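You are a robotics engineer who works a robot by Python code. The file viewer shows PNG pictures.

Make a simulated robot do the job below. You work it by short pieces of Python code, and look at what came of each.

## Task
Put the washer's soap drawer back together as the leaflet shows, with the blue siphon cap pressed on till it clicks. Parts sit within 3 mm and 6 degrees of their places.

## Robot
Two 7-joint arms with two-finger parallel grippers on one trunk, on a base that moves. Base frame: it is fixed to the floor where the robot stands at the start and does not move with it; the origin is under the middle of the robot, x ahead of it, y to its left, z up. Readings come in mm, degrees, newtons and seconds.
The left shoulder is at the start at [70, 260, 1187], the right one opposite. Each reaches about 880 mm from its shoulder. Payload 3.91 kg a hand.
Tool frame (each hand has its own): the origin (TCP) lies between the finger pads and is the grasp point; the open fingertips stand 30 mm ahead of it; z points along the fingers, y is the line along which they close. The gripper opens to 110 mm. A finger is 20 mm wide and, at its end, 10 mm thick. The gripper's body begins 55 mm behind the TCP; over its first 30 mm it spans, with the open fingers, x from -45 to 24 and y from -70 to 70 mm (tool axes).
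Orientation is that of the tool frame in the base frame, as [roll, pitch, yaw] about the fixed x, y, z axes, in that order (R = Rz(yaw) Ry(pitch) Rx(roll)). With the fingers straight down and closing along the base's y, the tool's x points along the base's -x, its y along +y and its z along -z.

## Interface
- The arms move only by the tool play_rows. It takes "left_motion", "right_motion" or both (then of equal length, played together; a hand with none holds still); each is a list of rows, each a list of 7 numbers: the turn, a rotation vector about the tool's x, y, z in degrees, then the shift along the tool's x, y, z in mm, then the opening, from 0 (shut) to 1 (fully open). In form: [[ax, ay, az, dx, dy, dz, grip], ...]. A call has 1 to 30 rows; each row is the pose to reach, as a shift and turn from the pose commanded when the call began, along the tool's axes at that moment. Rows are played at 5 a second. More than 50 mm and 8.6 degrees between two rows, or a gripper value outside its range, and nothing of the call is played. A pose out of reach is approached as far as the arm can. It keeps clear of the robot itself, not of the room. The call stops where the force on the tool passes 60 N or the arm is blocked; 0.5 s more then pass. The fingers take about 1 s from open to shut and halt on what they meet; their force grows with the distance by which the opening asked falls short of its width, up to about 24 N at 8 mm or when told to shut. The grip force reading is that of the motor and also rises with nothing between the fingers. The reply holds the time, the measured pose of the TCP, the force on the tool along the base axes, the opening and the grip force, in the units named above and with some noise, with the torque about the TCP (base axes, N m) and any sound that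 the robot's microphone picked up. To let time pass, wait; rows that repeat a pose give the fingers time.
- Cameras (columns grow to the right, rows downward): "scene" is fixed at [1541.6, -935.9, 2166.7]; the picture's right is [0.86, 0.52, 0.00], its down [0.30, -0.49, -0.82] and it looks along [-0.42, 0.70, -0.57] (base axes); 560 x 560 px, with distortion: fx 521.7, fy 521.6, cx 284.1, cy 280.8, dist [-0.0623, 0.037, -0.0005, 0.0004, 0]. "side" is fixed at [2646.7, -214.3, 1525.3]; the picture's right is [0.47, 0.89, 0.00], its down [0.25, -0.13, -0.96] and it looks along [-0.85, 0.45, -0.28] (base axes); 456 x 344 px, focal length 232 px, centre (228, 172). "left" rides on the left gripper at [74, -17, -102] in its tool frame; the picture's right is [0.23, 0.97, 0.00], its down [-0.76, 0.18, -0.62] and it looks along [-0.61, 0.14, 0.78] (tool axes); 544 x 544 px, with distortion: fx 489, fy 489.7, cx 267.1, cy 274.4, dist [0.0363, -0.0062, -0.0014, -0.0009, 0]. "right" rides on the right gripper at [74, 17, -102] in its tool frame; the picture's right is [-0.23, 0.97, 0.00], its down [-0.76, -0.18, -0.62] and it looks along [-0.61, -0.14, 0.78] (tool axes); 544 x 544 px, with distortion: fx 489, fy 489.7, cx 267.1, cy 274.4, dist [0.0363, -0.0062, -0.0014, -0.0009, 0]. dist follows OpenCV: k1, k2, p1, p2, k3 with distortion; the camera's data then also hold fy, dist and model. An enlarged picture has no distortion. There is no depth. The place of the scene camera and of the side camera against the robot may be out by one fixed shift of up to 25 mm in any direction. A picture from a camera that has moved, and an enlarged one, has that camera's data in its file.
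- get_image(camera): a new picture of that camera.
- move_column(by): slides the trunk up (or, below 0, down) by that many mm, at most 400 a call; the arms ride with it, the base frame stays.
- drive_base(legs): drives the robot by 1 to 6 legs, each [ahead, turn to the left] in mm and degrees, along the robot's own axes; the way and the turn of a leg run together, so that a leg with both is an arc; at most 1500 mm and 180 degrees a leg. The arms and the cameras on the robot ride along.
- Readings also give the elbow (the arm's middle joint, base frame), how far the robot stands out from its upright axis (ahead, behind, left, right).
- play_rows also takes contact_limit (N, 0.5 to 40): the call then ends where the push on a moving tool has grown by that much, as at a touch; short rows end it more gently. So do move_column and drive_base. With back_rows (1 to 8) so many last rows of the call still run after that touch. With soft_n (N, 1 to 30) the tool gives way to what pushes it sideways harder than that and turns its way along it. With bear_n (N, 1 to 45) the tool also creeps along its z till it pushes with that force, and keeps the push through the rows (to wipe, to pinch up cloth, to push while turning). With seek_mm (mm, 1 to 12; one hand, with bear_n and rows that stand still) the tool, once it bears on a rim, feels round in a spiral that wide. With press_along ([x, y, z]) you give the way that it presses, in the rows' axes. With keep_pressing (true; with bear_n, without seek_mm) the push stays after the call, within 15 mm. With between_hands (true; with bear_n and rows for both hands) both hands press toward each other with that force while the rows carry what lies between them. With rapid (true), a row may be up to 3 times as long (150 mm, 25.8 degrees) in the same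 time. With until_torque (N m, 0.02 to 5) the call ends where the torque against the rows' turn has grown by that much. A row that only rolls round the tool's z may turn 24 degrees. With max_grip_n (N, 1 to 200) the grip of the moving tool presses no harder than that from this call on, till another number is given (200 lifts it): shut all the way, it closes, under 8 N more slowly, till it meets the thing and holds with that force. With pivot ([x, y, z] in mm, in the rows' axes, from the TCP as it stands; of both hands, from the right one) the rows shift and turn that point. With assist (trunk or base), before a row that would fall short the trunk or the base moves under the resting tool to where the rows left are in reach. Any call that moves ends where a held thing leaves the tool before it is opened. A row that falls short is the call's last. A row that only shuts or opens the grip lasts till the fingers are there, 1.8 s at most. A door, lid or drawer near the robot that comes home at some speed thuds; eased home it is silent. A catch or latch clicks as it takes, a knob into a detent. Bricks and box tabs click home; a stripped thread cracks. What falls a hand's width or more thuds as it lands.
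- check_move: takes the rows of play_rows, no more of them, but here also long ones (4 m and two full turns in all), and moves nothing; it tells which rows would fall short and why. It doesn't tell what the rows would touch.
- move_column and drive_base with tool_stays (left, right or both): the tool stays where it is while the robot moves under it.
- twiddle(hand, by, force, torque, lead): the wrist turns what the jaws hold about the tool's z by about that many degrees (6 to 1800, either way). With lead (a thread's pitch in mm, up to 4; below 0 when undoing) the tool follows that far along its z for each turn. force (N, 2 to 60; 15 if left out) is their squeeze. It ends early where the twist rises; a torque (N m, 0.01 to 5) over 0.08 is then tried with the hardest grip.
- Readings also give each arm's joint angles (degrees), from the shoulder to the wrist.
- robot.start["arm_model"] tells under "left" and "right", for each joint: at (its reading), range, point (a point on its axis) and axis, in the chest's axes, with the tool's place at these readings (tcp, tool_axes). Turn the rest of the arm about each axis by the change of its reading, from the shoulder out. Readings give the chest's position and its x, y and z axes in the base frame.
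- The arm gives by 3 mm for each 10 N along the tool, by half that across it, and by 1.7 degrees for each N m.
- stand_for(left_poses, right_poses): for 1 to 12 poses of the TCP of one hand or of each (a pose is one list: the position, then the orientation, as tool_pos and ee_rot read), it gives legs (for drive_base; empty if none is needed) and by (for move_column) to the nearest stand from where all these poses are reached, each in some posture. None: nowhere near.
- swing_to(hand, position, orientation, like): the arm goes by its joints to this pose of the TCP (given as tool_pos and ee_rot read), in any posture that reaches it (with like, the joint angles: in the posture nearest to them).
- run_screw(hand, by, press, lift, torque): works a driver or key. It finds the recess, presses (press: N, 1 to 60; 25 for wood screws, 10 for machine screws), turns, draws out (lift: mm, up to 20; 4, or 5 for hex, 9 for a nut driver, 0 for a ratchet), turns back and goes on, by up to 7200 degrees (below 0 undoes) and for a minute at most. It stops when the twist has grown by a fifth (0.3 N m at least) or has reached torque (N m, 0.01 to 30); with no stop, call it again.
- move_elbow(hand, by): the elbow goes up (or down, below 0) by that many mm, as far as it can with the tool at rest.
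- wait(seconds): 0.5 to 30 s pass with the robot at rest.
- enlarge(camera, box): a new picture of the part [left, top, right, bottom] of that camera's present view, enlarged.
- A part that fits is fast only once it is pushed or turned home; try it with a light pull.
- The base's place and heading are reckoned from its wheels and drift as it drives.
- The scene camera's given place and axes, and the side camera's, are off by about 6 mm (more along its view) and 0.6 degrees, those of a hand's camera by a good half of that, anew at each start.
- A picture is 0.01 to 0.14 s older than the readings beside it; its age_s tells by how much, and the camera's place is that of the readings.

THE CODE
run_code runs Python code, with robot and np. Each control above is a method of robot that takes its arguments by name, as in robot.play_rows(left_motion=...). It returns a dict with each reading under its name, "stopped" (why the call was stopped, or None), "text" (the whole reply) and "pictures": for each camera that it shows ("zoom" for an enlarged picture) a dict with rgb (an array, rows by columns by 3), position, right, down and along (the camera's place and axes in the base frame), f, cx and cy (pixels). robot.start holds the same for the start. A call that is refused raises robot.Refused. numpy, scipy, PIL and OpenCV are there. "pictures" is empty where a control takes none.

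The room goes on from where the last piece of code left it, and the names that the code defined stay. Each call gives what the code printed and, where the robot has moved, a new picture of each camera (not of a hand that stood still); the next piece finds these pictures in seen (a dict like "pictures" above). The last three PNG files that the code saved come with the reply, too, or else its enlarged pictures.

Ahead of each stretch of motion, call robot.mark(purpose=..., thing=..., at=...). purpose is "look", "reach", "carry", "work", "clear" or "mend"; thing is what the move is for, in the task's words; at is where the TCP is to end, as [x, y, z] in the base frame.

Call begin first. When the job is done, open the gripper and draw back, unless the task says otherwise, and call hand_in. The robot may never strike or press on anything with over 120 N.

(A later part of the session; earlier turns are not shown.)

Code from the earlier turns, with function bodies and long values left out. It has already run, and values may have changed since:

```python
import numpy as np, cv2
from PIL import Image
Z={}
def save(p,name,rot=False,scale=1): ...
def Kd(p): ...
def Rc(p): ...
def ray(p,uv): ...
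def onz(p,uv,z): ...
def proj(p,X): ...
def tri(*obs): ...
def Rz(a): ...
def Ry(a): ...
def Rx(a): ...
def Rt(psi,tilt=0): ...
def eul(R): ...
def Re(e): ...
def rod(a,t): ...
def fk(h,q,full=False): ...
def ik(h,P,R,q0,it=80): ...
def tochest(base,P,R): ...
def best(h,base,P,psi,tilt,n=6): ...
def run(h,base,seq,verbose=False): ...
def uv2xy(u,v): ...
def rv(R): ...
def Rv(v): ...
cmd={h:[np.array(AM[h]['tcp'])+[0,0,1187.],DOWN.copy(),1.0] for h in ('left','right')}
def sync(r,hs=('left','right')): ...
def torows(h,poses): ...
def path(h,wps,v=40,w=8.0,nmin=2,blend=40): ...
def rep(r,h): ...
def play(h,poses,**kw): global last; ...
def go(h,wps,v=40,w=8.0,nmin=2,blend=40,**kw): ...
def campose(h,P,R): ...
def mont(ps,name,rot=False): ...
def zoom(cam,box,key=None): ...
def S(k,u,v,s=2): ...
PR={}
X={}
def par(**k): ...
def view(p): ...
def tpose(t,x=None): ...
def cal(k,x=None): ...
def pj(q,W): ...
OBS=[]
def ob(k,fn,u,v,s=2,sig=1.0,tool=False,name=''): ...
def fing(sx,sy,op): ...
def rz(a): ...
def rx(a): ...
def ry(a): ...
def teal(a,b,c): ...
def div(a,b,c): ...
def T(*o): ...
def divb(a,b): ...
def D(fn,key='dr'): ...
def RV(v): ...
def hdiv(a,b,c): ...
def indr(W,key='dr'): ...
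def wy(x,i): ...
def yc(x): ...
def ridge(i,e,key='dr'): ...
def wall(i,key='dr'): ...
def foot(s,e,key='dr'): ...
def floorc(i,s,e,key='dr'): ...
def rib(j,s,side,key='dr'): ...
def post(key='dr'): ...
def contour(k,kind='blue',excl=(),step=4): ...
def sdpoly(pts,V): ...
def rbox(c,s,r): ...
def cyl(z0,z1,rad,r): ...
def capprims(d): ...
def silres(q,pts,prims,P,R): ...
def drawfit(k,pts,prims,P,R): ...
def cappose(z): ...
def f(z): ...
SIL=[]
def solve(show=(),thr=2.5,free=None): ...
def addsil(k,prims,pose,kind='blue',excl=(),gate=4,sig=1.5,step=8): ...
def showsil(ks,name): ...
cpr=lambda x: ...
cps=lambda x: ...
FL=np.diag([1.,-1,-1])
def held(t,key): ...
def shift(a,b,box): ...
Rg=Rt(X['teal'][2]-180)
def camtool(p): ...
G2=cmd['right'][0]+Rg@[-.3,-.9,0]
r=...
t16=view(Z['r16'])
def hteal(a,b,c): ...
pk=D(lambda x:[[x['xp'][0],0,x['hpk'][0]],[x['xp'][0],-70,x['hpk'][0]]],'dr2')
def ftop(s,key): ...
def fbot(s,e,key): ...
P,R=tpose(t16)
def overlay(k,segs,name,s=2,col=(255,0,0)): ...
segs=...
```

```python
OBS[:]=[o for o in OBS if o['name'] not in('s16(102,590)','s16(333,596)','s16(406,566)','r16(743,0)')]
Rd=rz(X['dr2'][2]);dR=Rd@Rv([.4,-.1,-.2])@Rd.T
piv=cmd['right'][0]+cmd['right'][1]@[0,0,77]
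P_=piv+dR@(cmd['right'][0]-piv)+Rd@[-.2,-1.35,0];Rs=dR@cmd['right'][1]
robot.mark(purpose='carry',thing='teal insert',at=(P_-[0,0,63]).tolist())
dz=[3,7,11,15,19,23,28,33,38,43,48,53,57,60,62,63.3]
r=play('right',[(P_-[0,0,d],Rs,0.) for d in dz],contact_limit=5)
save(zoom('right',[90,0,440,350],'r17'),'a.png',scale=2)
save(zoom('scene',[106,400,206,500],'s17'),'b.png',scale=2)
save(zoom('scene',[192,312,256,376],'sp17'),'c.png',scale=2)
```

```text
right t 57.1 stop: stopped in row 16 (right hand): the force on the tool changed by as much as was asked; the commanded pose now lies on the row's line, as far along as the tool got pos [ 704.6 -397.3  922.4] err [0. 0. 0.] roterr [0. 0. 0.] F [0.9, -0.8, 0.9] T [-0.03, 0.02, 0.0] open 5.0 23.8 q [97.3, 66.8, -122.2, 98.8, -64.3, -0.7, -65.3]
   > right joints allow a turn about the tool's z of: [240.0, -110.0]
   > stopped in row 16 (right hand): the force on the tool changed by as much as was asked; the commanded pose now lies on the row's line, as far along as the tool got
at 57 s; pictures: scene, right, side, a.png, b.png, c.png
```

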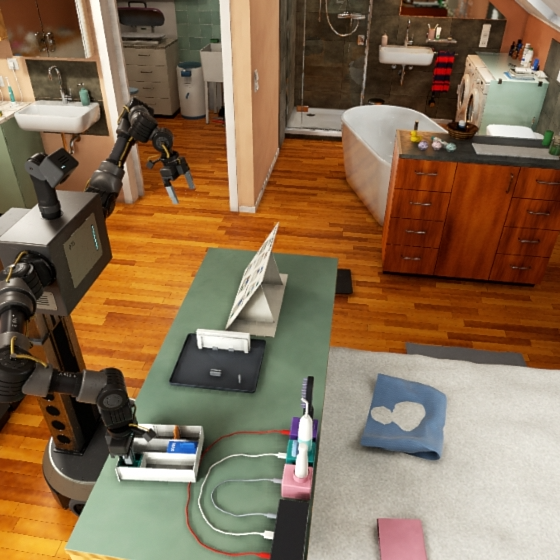

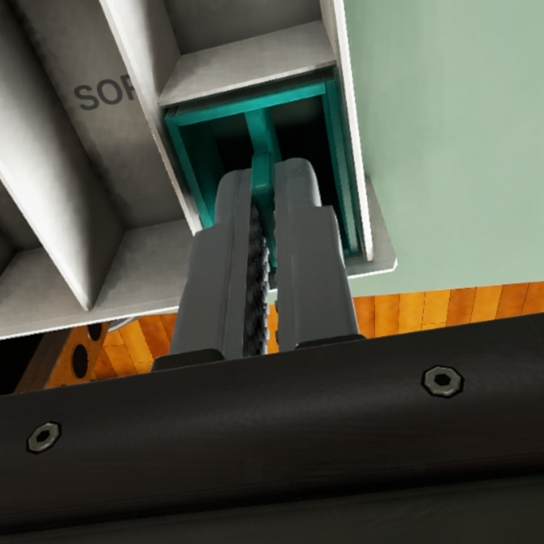

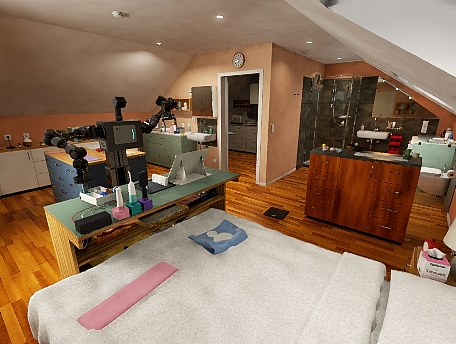

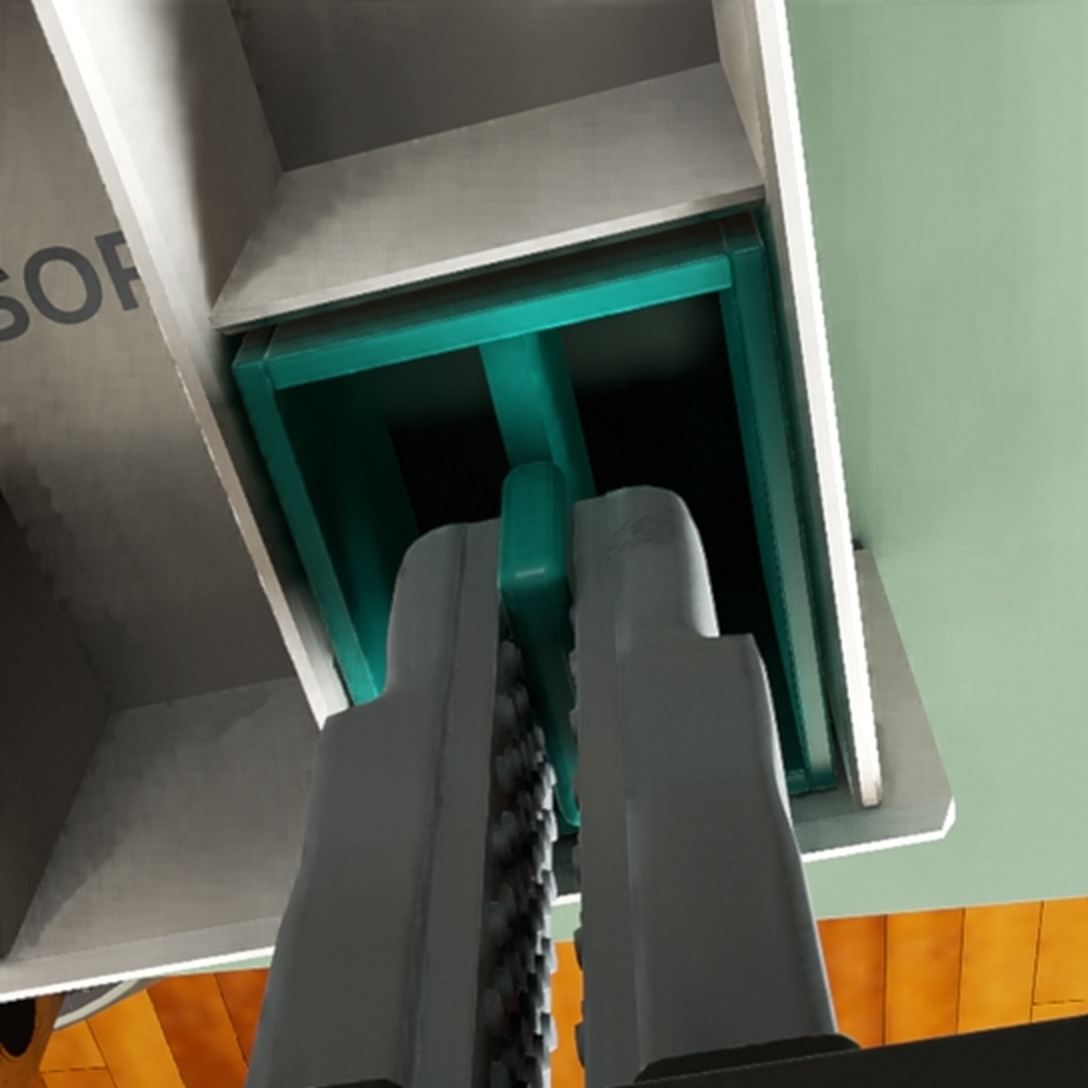

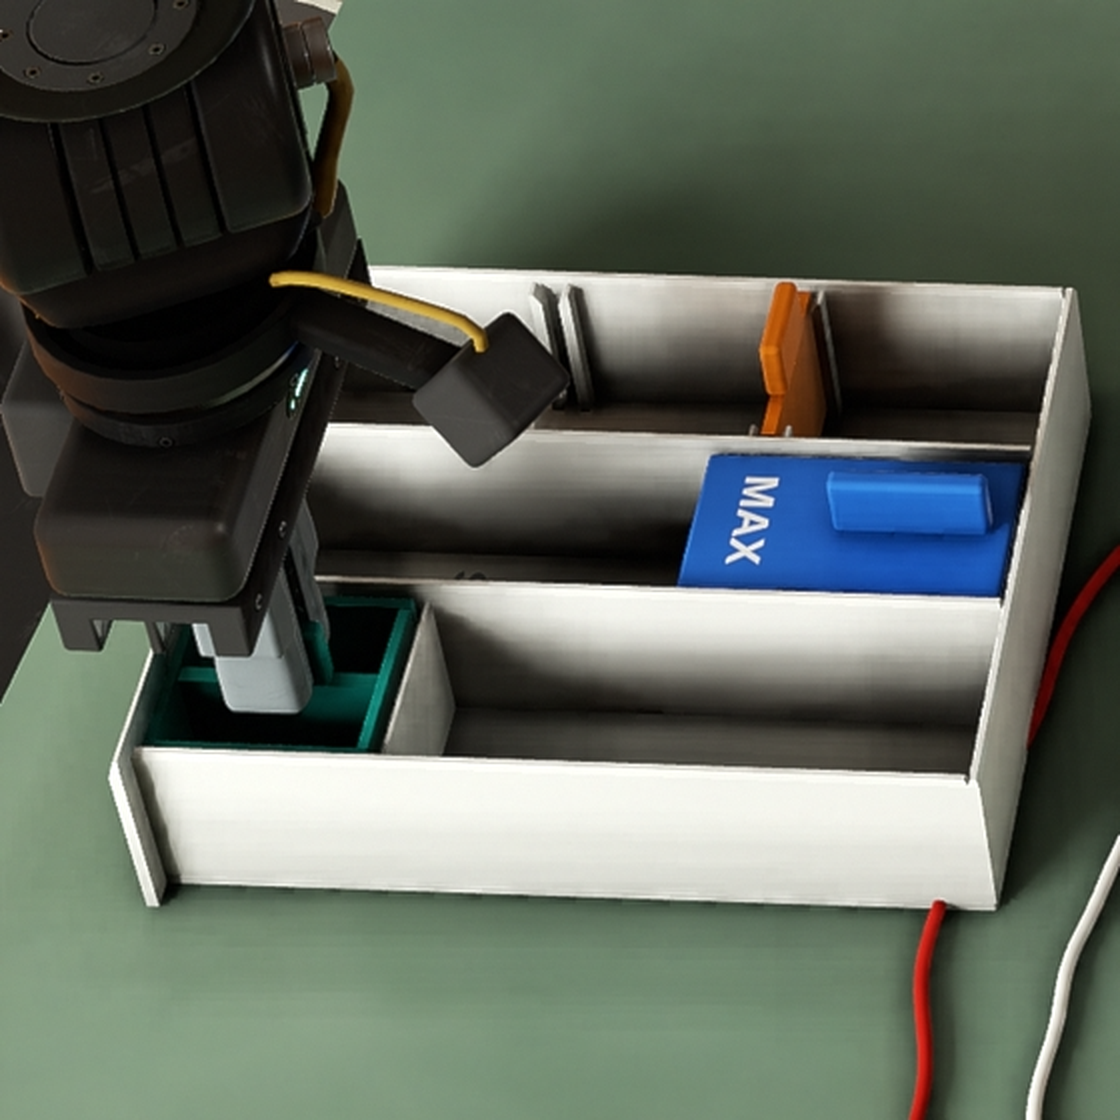

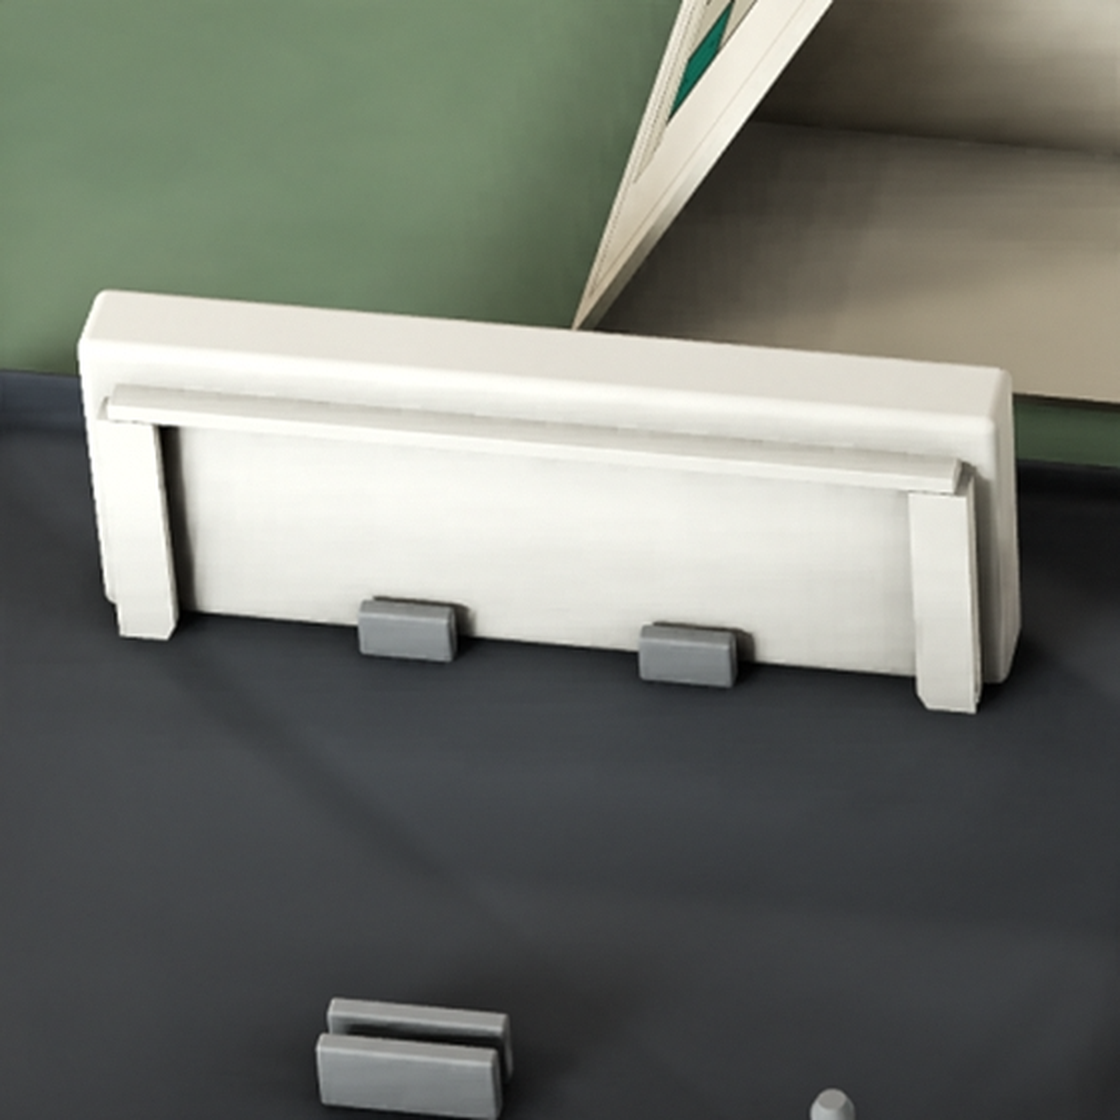

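```python
par(pan=([635,175,21],20),panlean=(0,1.5),pL=(189,5),pT=(19,2),pH=(71,4),pr=(2,.5),ledL=(173,5),ledD=(8,2),ledZ=([58,61],3),lipO=(88.8,3),lipI=(78.5,3),lipD=(8.5,2))
def panpose(x): return np.r_[x['pan'][:2],x['ztray']],rz(x['pan'][2])@rx(x['panlean'][0])
def on(pose,fn):
    def g(x):
        P,R=pose(x);return P+np.array(fn(x),float)@R.T
    return g
led=lambda s,o,t:(lambda x:[s*x['ledL'][0]/2,-o*x['ledD'][0],x['ledZ'][t]])
ledline=lambda o,t:(lambda x:[led(-1,o,t)(x),led(1,o,t)(x)])
lipob=lambda s:(lambda x:[s*x['lipO'][0],-x['lipD'][0],0])
lipit=lambda s:(lambda x:[s*x['lipI'][0],-x['lipD'][0],x['ledZ'][0]])
lipiline=lambda s:(lambda x:[[s*x['lipI'][0],-x['lipD'][0],5],[s*x['lipI'][0],-x['lipD'][0],50]])
for fn,u,v in [(led(-1,0,1),117,383),(led(1,0,1),957,457),(led(1,1,1),952,481),(led(1,1,0),952,494),(led(-1,1,0),109,420),(lipob(-1),120,636),(lipob(1),976,712),(lipit(-1),154,424),(lipit(1),908,492),(lipiline(-1),175,620),(lipiline(1),916,690)]: ob('sp17',on(panpose,fn),u,v)
for fn,u,v in [(led(-1,1,1),466,257),(led(1,1,1),508,1012),(lipob(-1),376,102)]: ob('r2p',on(panpose,fn),u,v,sig=1.5)
for fn,u,v in [(lipob(-1),387,742),(led(-1,1,1),281,939)]: ob('r3b',on(panpose,fn),u,v,sig=2)
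ppr=lambda x:[rbox([0,x['pT'][0]/2,x['pH'][0]/2],[x['pL'][0],x['pT'][0],x['pH'][0]],x['pr'][0])]
def mansil(k,pts,prims,pose,sig=1.): SIL.append(dict(k=k,pts=(np.array(pts,float)+.5)/2-.5,prims=prims,pose=pose,sig=sig))
mansil('sp17',[(130,291),(560,329),(990,367),(89,317),(81,380),(101,570),(1015,440),(1020,610),(1014,660),(800,667),(280,619)],ppr,panpose)
mansil('r2p',[(637,260),(650,1000),(600,1052),(470,54),(575,128)],ppr,panpose)
mansil('r3b',[(0,828),(130,1014),(200,1024)],ppr,panpose)
PN=['pan','panlean','pL','pT','pH','pr','ledL','ledD','ledZ','lipO','lipI','lipD']
solve([],free=PN);solve(PN,free=PN)
```

```text
rms 0.69 [('r2d(274,94)', [1.3, 2.6]), ('sp17(120,636)', [-0.9, -3.3]), ('sp17(976,712)', [-0.8, -2.7])]
sil [('st', 0.32), ('r2', 0.16), ('r4b', 0.26), ('r8', 0.14), ('s8', 0.36), ('r10', 0.46), ('s10', 0.16), ('sp17', 1.1), ('r2p', 0.96), ('r3b', 0.82)]
rms 0.63 [('r2d(274,94)', [1.3, 2.6]), ('sp17(120,636)', [-1.3, -2.5]), ('r2p(466,257)', [0.2, 3.1])]
sil [('st', 0.32), ('r2', 0.16), ('r4b', 0.26), ('r8', 0.14), ('s8', 0.36), ('r10', 0.46), ('s10', 0.16), ('sp17', 0.44), ('r2p', 0.31), ('r3b', 0.06)]
pan [632.9  155.09  23.05] +- [0.21 0.4  0.09]
panlean [-1.37] +- [0.49]
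pL [193.67] +- [0.43]
pT [19.71] +- [0.63]
pH [71.02] +- [0.31]
pr [1.46] +- [0.56]
ledL [176.8] +- [0.4]
ledD [7.24] +- [0.49]
ledZ [58.09 61.84] +- [0.45 0.45]
lipO [91.36] +- [0.37]
lipI [79.] +- [0.23]
lipD [7.61] +- [0.5]
at 57 s; pictures: none, as the robot has not moved
```

```python
cmd['right']=[np.r_[P_[:2],922.6],Rs,0.]
Pp,Rp=panpose(X);G=Pp+rz(X['pan'][2])@[0,7,78];Rg=Rt(X['pan'][2]-180);print(G)
sv=list(cmd['right']);cmd['right'][2]=.16
ps=path('right',[(cmd['right'][0]+[0,0,56],None,None),(G+[0,0,58],Rg,.48),(G,Rg,None)],v=30,blend=24);print(len(ps));cmd['right']=sv
c=robot.check_move(right_motion=torows('right',ps))['text'];print(c)
if c.startswith('every'):
    robot.mark(purpose='clear',thing='teal insert',at=cmd['right'][0].tolist())
    r=play('right',[(cmd['right'][0],Rs,.16)])
    robot.mark(purpose='reach',thing='front panel',at=G.tolist())
    r=play('right',ps)
    save(zoom('right',[90,0,460,370],'r18'),'a.png',scale=2)
    save(zoom('right',[235,240,355,360],'r18z'),'b.png',scale=2)
    save(zoom('scene',[112,406,208,502],'sd18'),'c.png',scale=2)
    zoom('scene',[192,312,256,376],'sp18')
```

```text
[630.16 161.53 924.31]
25
every row is in reach
right t 58.0 stop: None pos [ 704.7 -397.3  922.2] err [-0.45  1.6  -0.4 ] roterr [-0.14  0.04 -0.07] F [0.1, -0.3, -0.3] T [0.0, -0.01, 0.02] open 17.8 0.1 q [97.2, 66.8, -122.2, 98.8, -64.2, -0.7, -65.3]
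   > right joints allow a turn about the tool's z of: [240.0, -110.0]
right t 63.4 stop: None pos [629.3 161.5 924.4] err [-0.86 -0.03  0.09] roterr [ 0.04 -0.09  0.25] F [0.2, 2.2, 0.0] T [-0.01, -0.02, -0.02] open 53.1 0.1 q [89.4, -14.4, -117.8, 52.1, -67.1, 16.0, -21.5]
   > right joints allow a turn about the tool's z of: [210.0, -170.0]
at 63 s; pictures: scene, right, side, a.png, b.png, c.png
```

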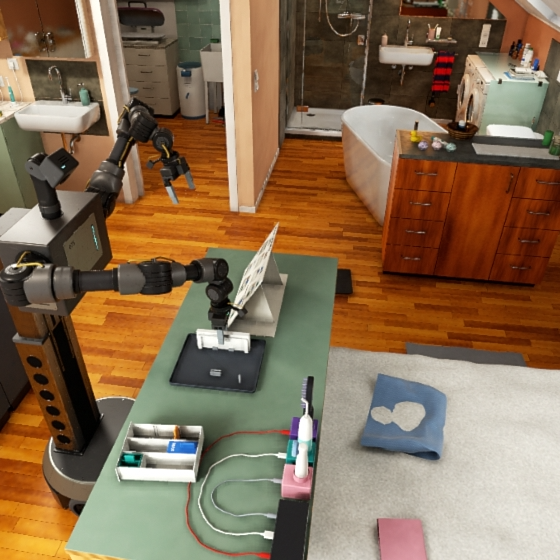

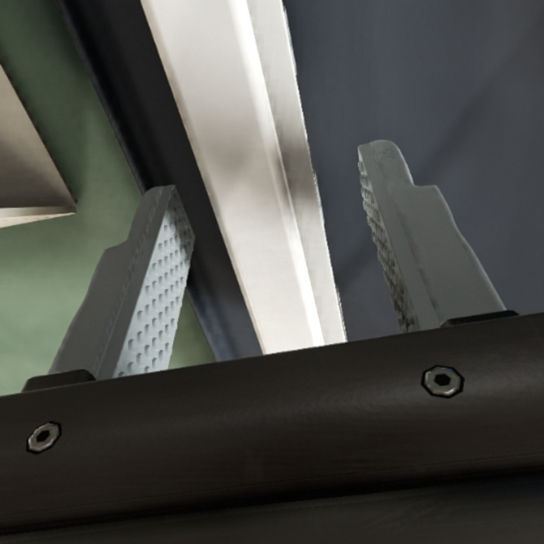

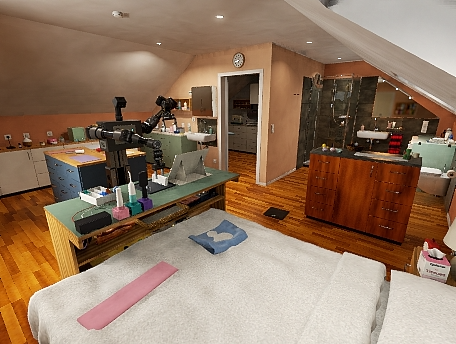

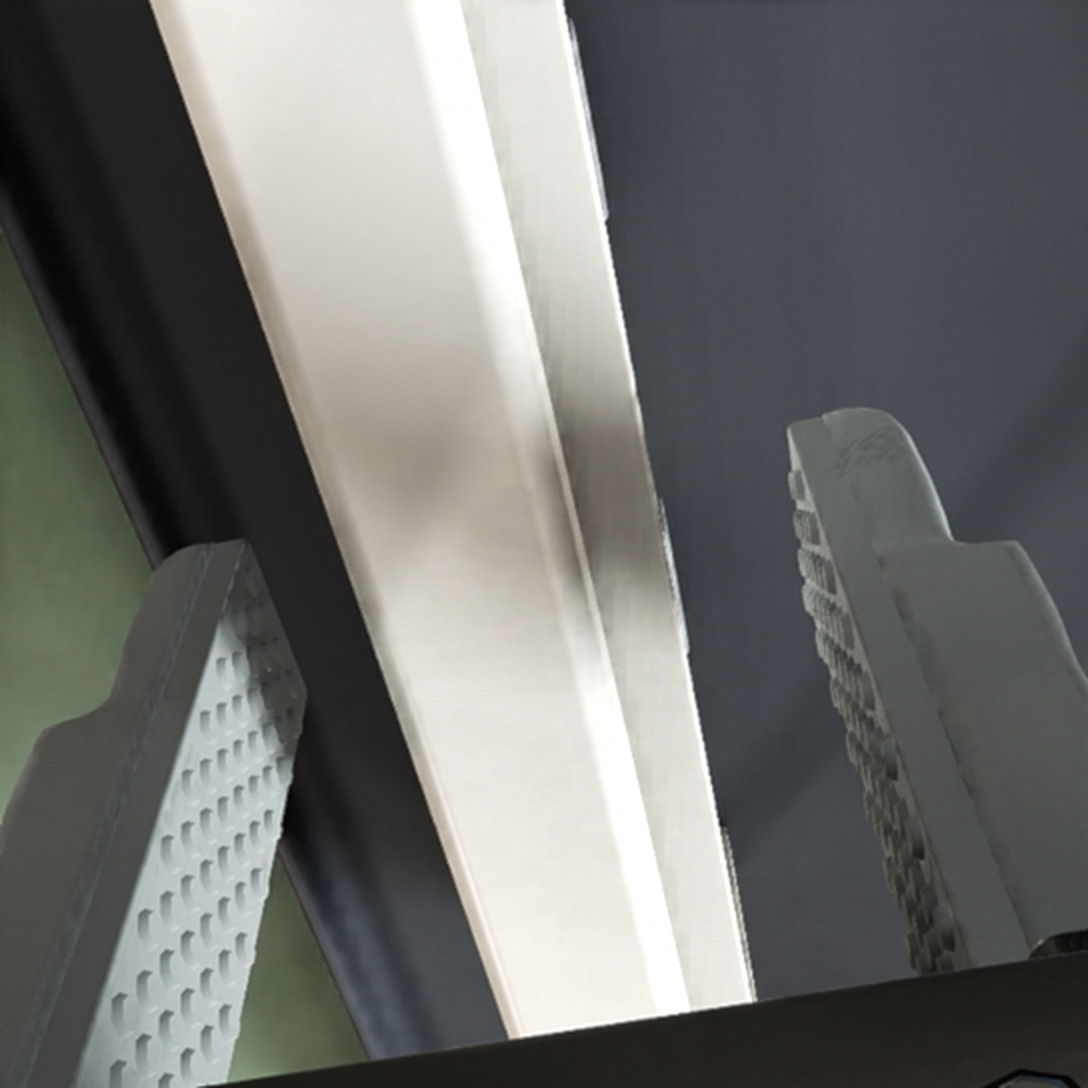

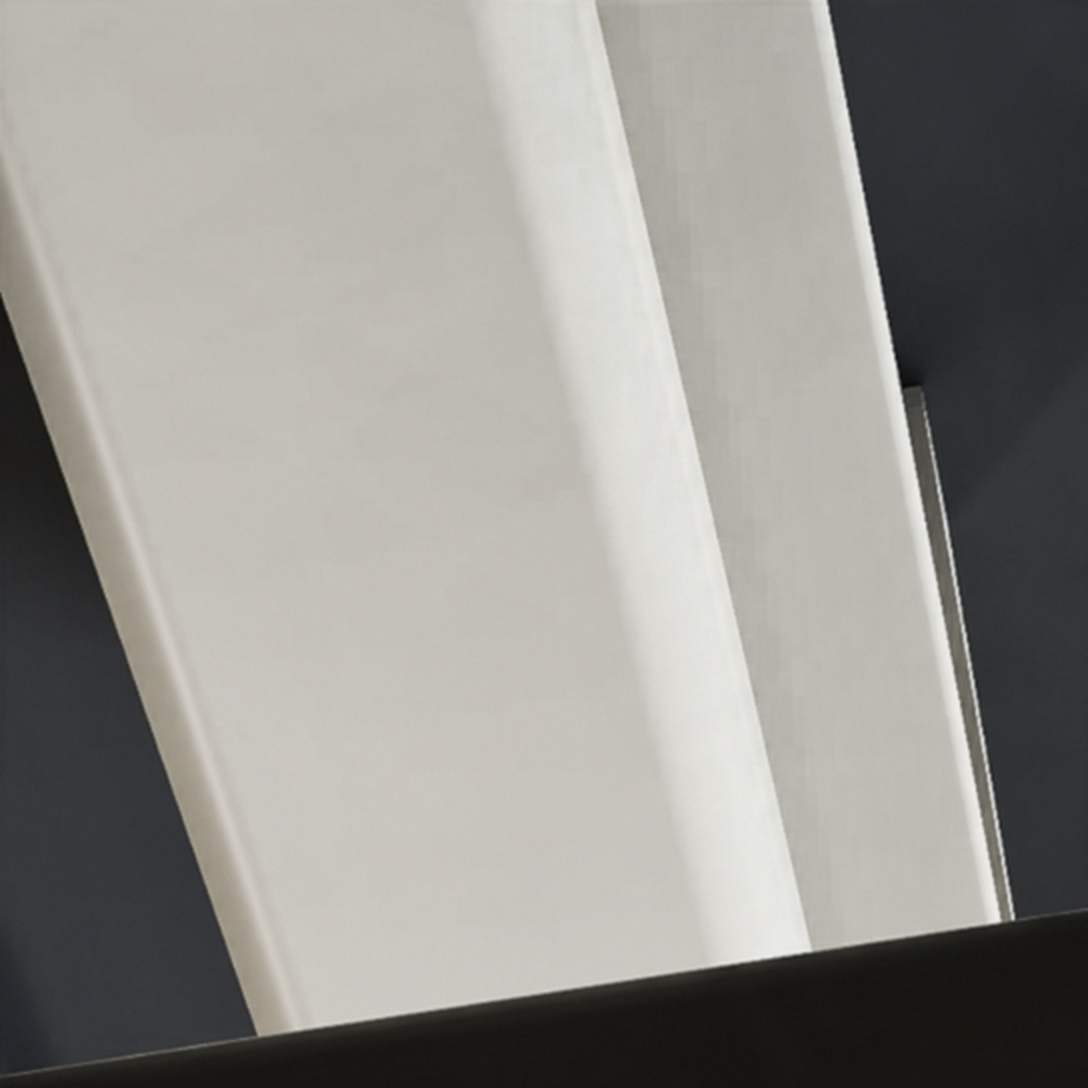

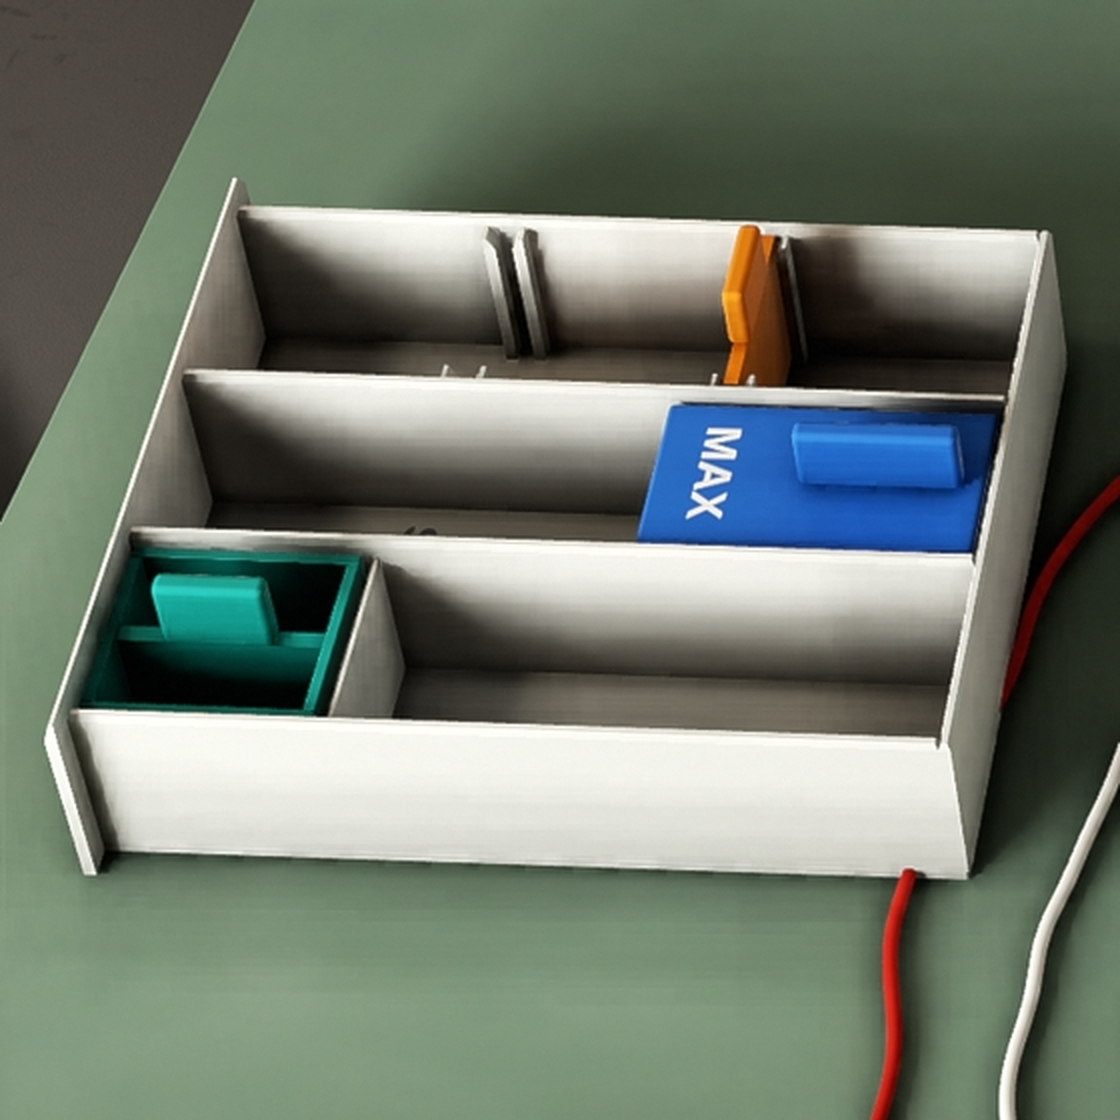

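```python
t18=view(Z['r18']);par(panlean=(0,.1),lipZ=(0,.5))
lipob=lambda s:(lambda x:[s*x['lipO'][0],-x['lipD'][0],x['lipZ'][0]])
mansil('r18',[(150,0),(511,1037),(333,530)],ppr,panpose);mansil('r18z',[(0,292),(258,1035)],ppr,panpose,2)
for k,fn,u,v,sg in [('r18',ledline(1,0),564,0,1),('r18',ledline(0,1),461,0,1),('r18z',ledline(1,0),828,0,2),('r18z',ledline(1,0),1001,921,2),('r18z',ledline(0,1),596,0,2),('r18z',ledline(0,1),812,950,2),('r18z',lipiline(-1),926,402,2),('r18z',lipiline(-1),1015,918,2)]: ob(k,on(panpose,fn),u,v,sig=sg)
ob('r3b',on(panpose,led(-1,0,1)),245,944,sig=2)
par(dr3=(X['dr2'],[1,1,.3]))
sh={e:shift('sd','sd18',b)*2 for e,b in enumerate(([15,362,70,445],[455,350,500,420]))};print(sh)
for i,f_,b in [(1.5,(243,207),(1040,231)),(.5,(188,370),(1005,396)),(-.5,(134,529),(975,555)),(-1.5,(74,710),(940,739))]:
    ob('sd18',ridge(i,0,'dr3'),*(f_+sh[0]),sig=1.);ob('sd18',ridge(i,1,'dr3'),*(b+sh[1]),sig=1.)
solve(PN+['dr3','ztray'])
P,R=tpose(t18);Pp,Rp=panpose(X);mid=(X['pT'][0]-X['ledD'][0])/2
print('tool-cmd',P-cmd['right'][0],'grasp centre in tool',R.T@(Pp+Rp@[0,mid,0]-P),rv(R@Rt(X['pan'][2]-180).T))
def pansegs(pose):
    L,Tt,H=X['pL'][0]/2,X['pT'][0],X['pH'][0]
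    s=[on(pose,f)(X) for f in (ledline(0,1),ledline(1,1),ledline(1,0),lipiline(1),lipiline(-1))]+[[on(pose,lipob(a))(X)] for a in(1,-1)]
    s+=[on(pose,lambda x:[[a*L,0,0],[a*L,Tt,0],[a*L,Tt,H],[a*L,0,H],[a*L,0,0]])(X) for a in(1,-1)]
    return s
overlay('sp17',pansegs(panpose),'a.png');overlay('r2p',pansegs(panpose),'b.png');overlay('r8',pansegs(panpose),'c.png')
```

```text
{0: array([-2.91,  0.76]), 1: array([-2.99,  1.2 ])}
rms 0.61 [('r2d(274,94)', [1.3, 2.6]), ('sp17(120,636)', [-0.6, -2.9]), ('r2p(466,257)', [-1.0, 3.8])]
sil [('st', 0.3), ('r2', 0.17), ('r4b', 0.29), ('r8', 0.16), ('s8', 0.34), ('r10', 0.47), ('s10', 0.18), ('sp17', 0.32), ('r2p', 0.7), ('r3b', 0.3), ('r18', 0.52), ('r18z', 0.64)]
pan [632.68 155.72  23.15] +- [0.33 0.32 0.09]
panlean [-0.05] +- [0.1]
pL [192.87] +- [0.46]
pT [19.65] +- [0.23]
pH [70.86] +- [0.39]
pr [0.19] +- [0.45]
ledL [176.58] +- [0.43]
ledD [7.16] +- [0.12]
ledZ [58.88 62.52] +- [0.38 0.37]
lipO [91.37] +- [0.32]
lipI [78.95] +- [0.24]
lipD [7.63] +- [0.19]
dr3 [ 654.34 -367.2    28.23] +- [0.38 0.4  0.1 ]
ztray [846.23] +- [0.48]
tool-cmd [-0.62  0.29  0.19] grasp centre in tool [ 0.45  0.59 78.27] [ 0.   -0.03 -0.02]
at 63 s; pictures: a.png, b.png, c.png
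```

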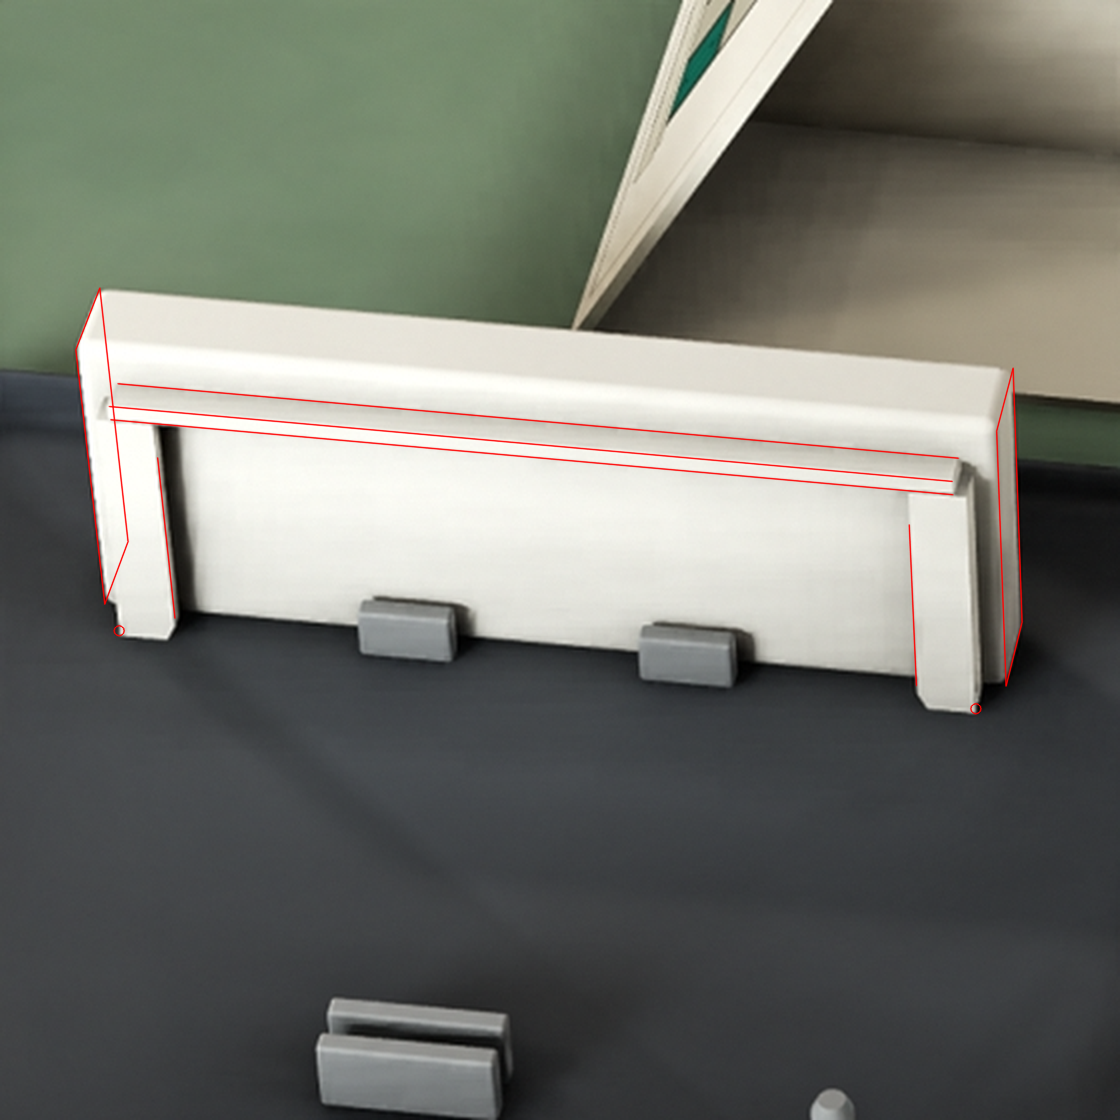

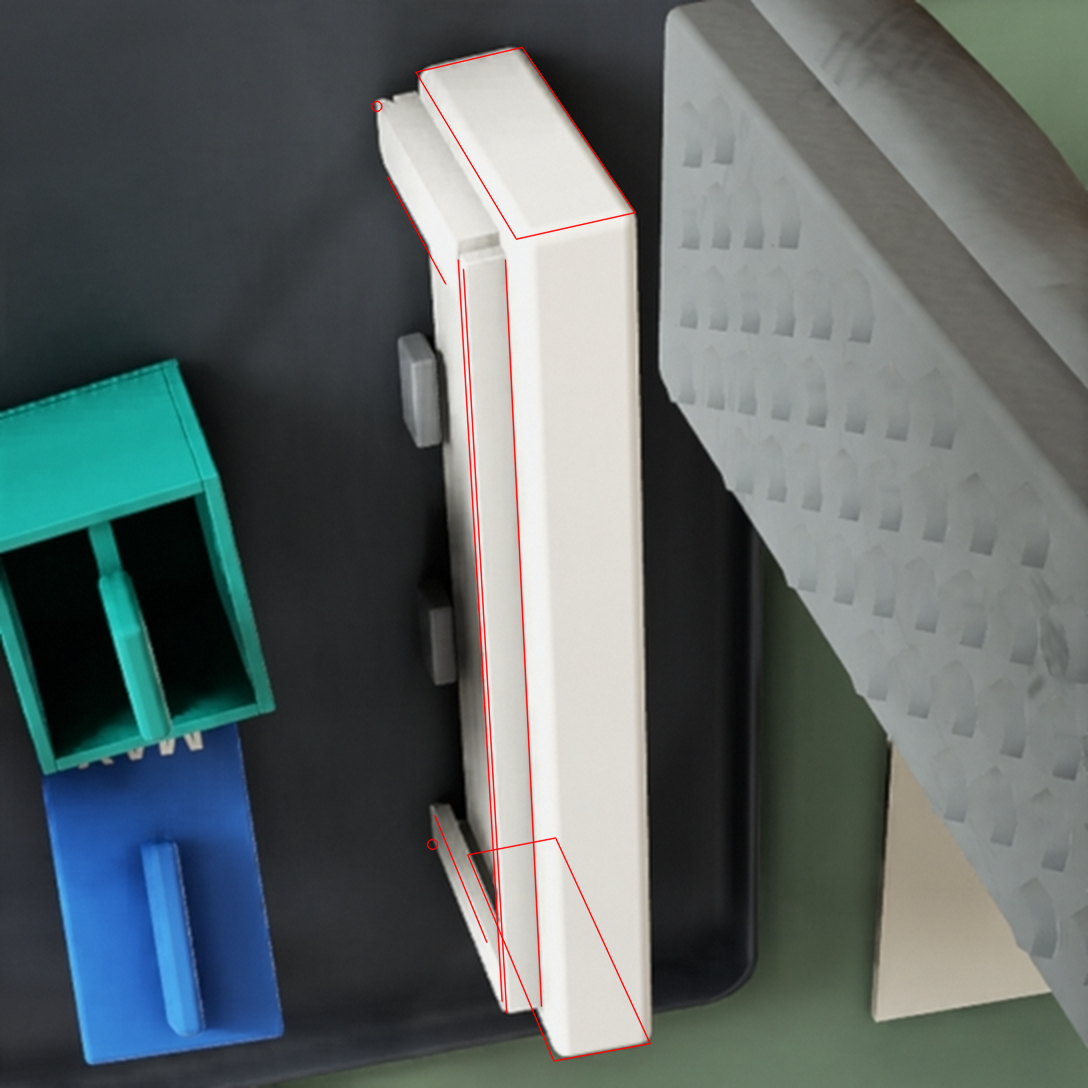

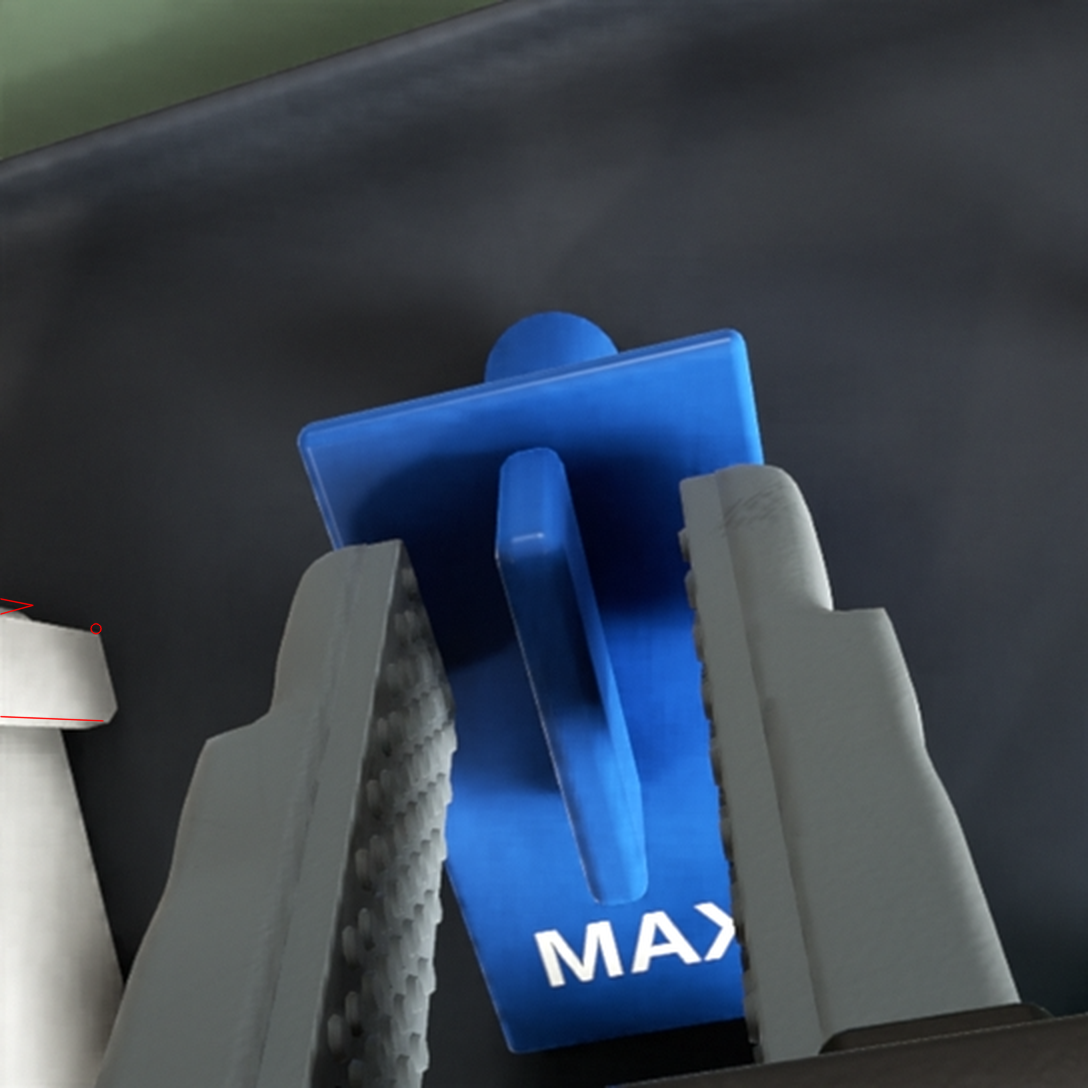

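```python
G2=cmd['right'][0]+Rg@[.4,.6,0]
robot.mark(purpose='reach',thing='front panel',at=G2.tolist())
r=play('right',[(G2,Rg,0.)])
zoom('right',[90,0,460,370],'r19');zoom('scene',[192,312,256,376],'sp19')
print([shift('sp18','sp19',b) for b in ([40,270,100,330],[450,300,520,365],[470,180,520,250])])
if 22<r['right_opening']<29 and not r['stopped']:
    Rs=Rt(X['dr3'][2]-90);Hs=D(lambda x:[-4.8-mid,0,0],'dr3')(X);Hs[2]=987
    ps=path('right',[(G2+[0,0,85],None,None),(Hs+[0,0,28],Rs,None),(Hs,Rs,None)],v=30,blend=25);print(len(ps))
    c=robot.check_move(right_motion=torows('right',ps+[(Hs-[0,0,35],Rs,0),(Hs-[0,0,70],Rs,0)]))['text'];print(c)
    if c.startswith('every'):
        robot.mark(purpose='carry',thing='front panel',at=Hs.tolist())
        r=play('right',ps)
        save(zoom('right',[120,0,544,424],'r20'),'a.png',scale=2)
        save(zoom('scene',[84,398,174,488],'s20'),'b.png',scale=2)
        save(zoom('right',[280,190,450,360],'r20z'),'c.png',scale=2)
```

```text
right t 64.4 stop: None pos [628.9 161.1 924.6] err [-1.86 -0.04  0.29] roterr [ 0.13 -0.05  0.25] F [-0.4, 0.0, 0.0] T [0.08, 0.03, -0.03] open 26.5 24.5 q [89.4, -14.3, -117.7, 52.3, -67.0, 15.9, -21.5]
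   > right joints allow a turn about the tool's z of: [210.0, -170.0]
[array([ 0.28, -0.11]), array([ 0.31, -0.2 ]), array([ 0.49, -0.82])]
24
every row is in reach
right t 69.6 stop: None pos [ 644.9 -370.3  987.9] err [0.29 2.13 0.9 ] roterr [ 0.09 -0.18  0.07] F [-0.5, -1.1, 0.2] T [-0.04, 0.0, -0.03] open 26.5 24.6 q [116.4, 68.8, -133.2, 119.4, -69.4, -0.8, -139.6]
   > right joints allow a turn about the tool's z of: [310.0, -30.0]
at 70 s; pictures: scene, right, side, a.png, b.png, c.png
```

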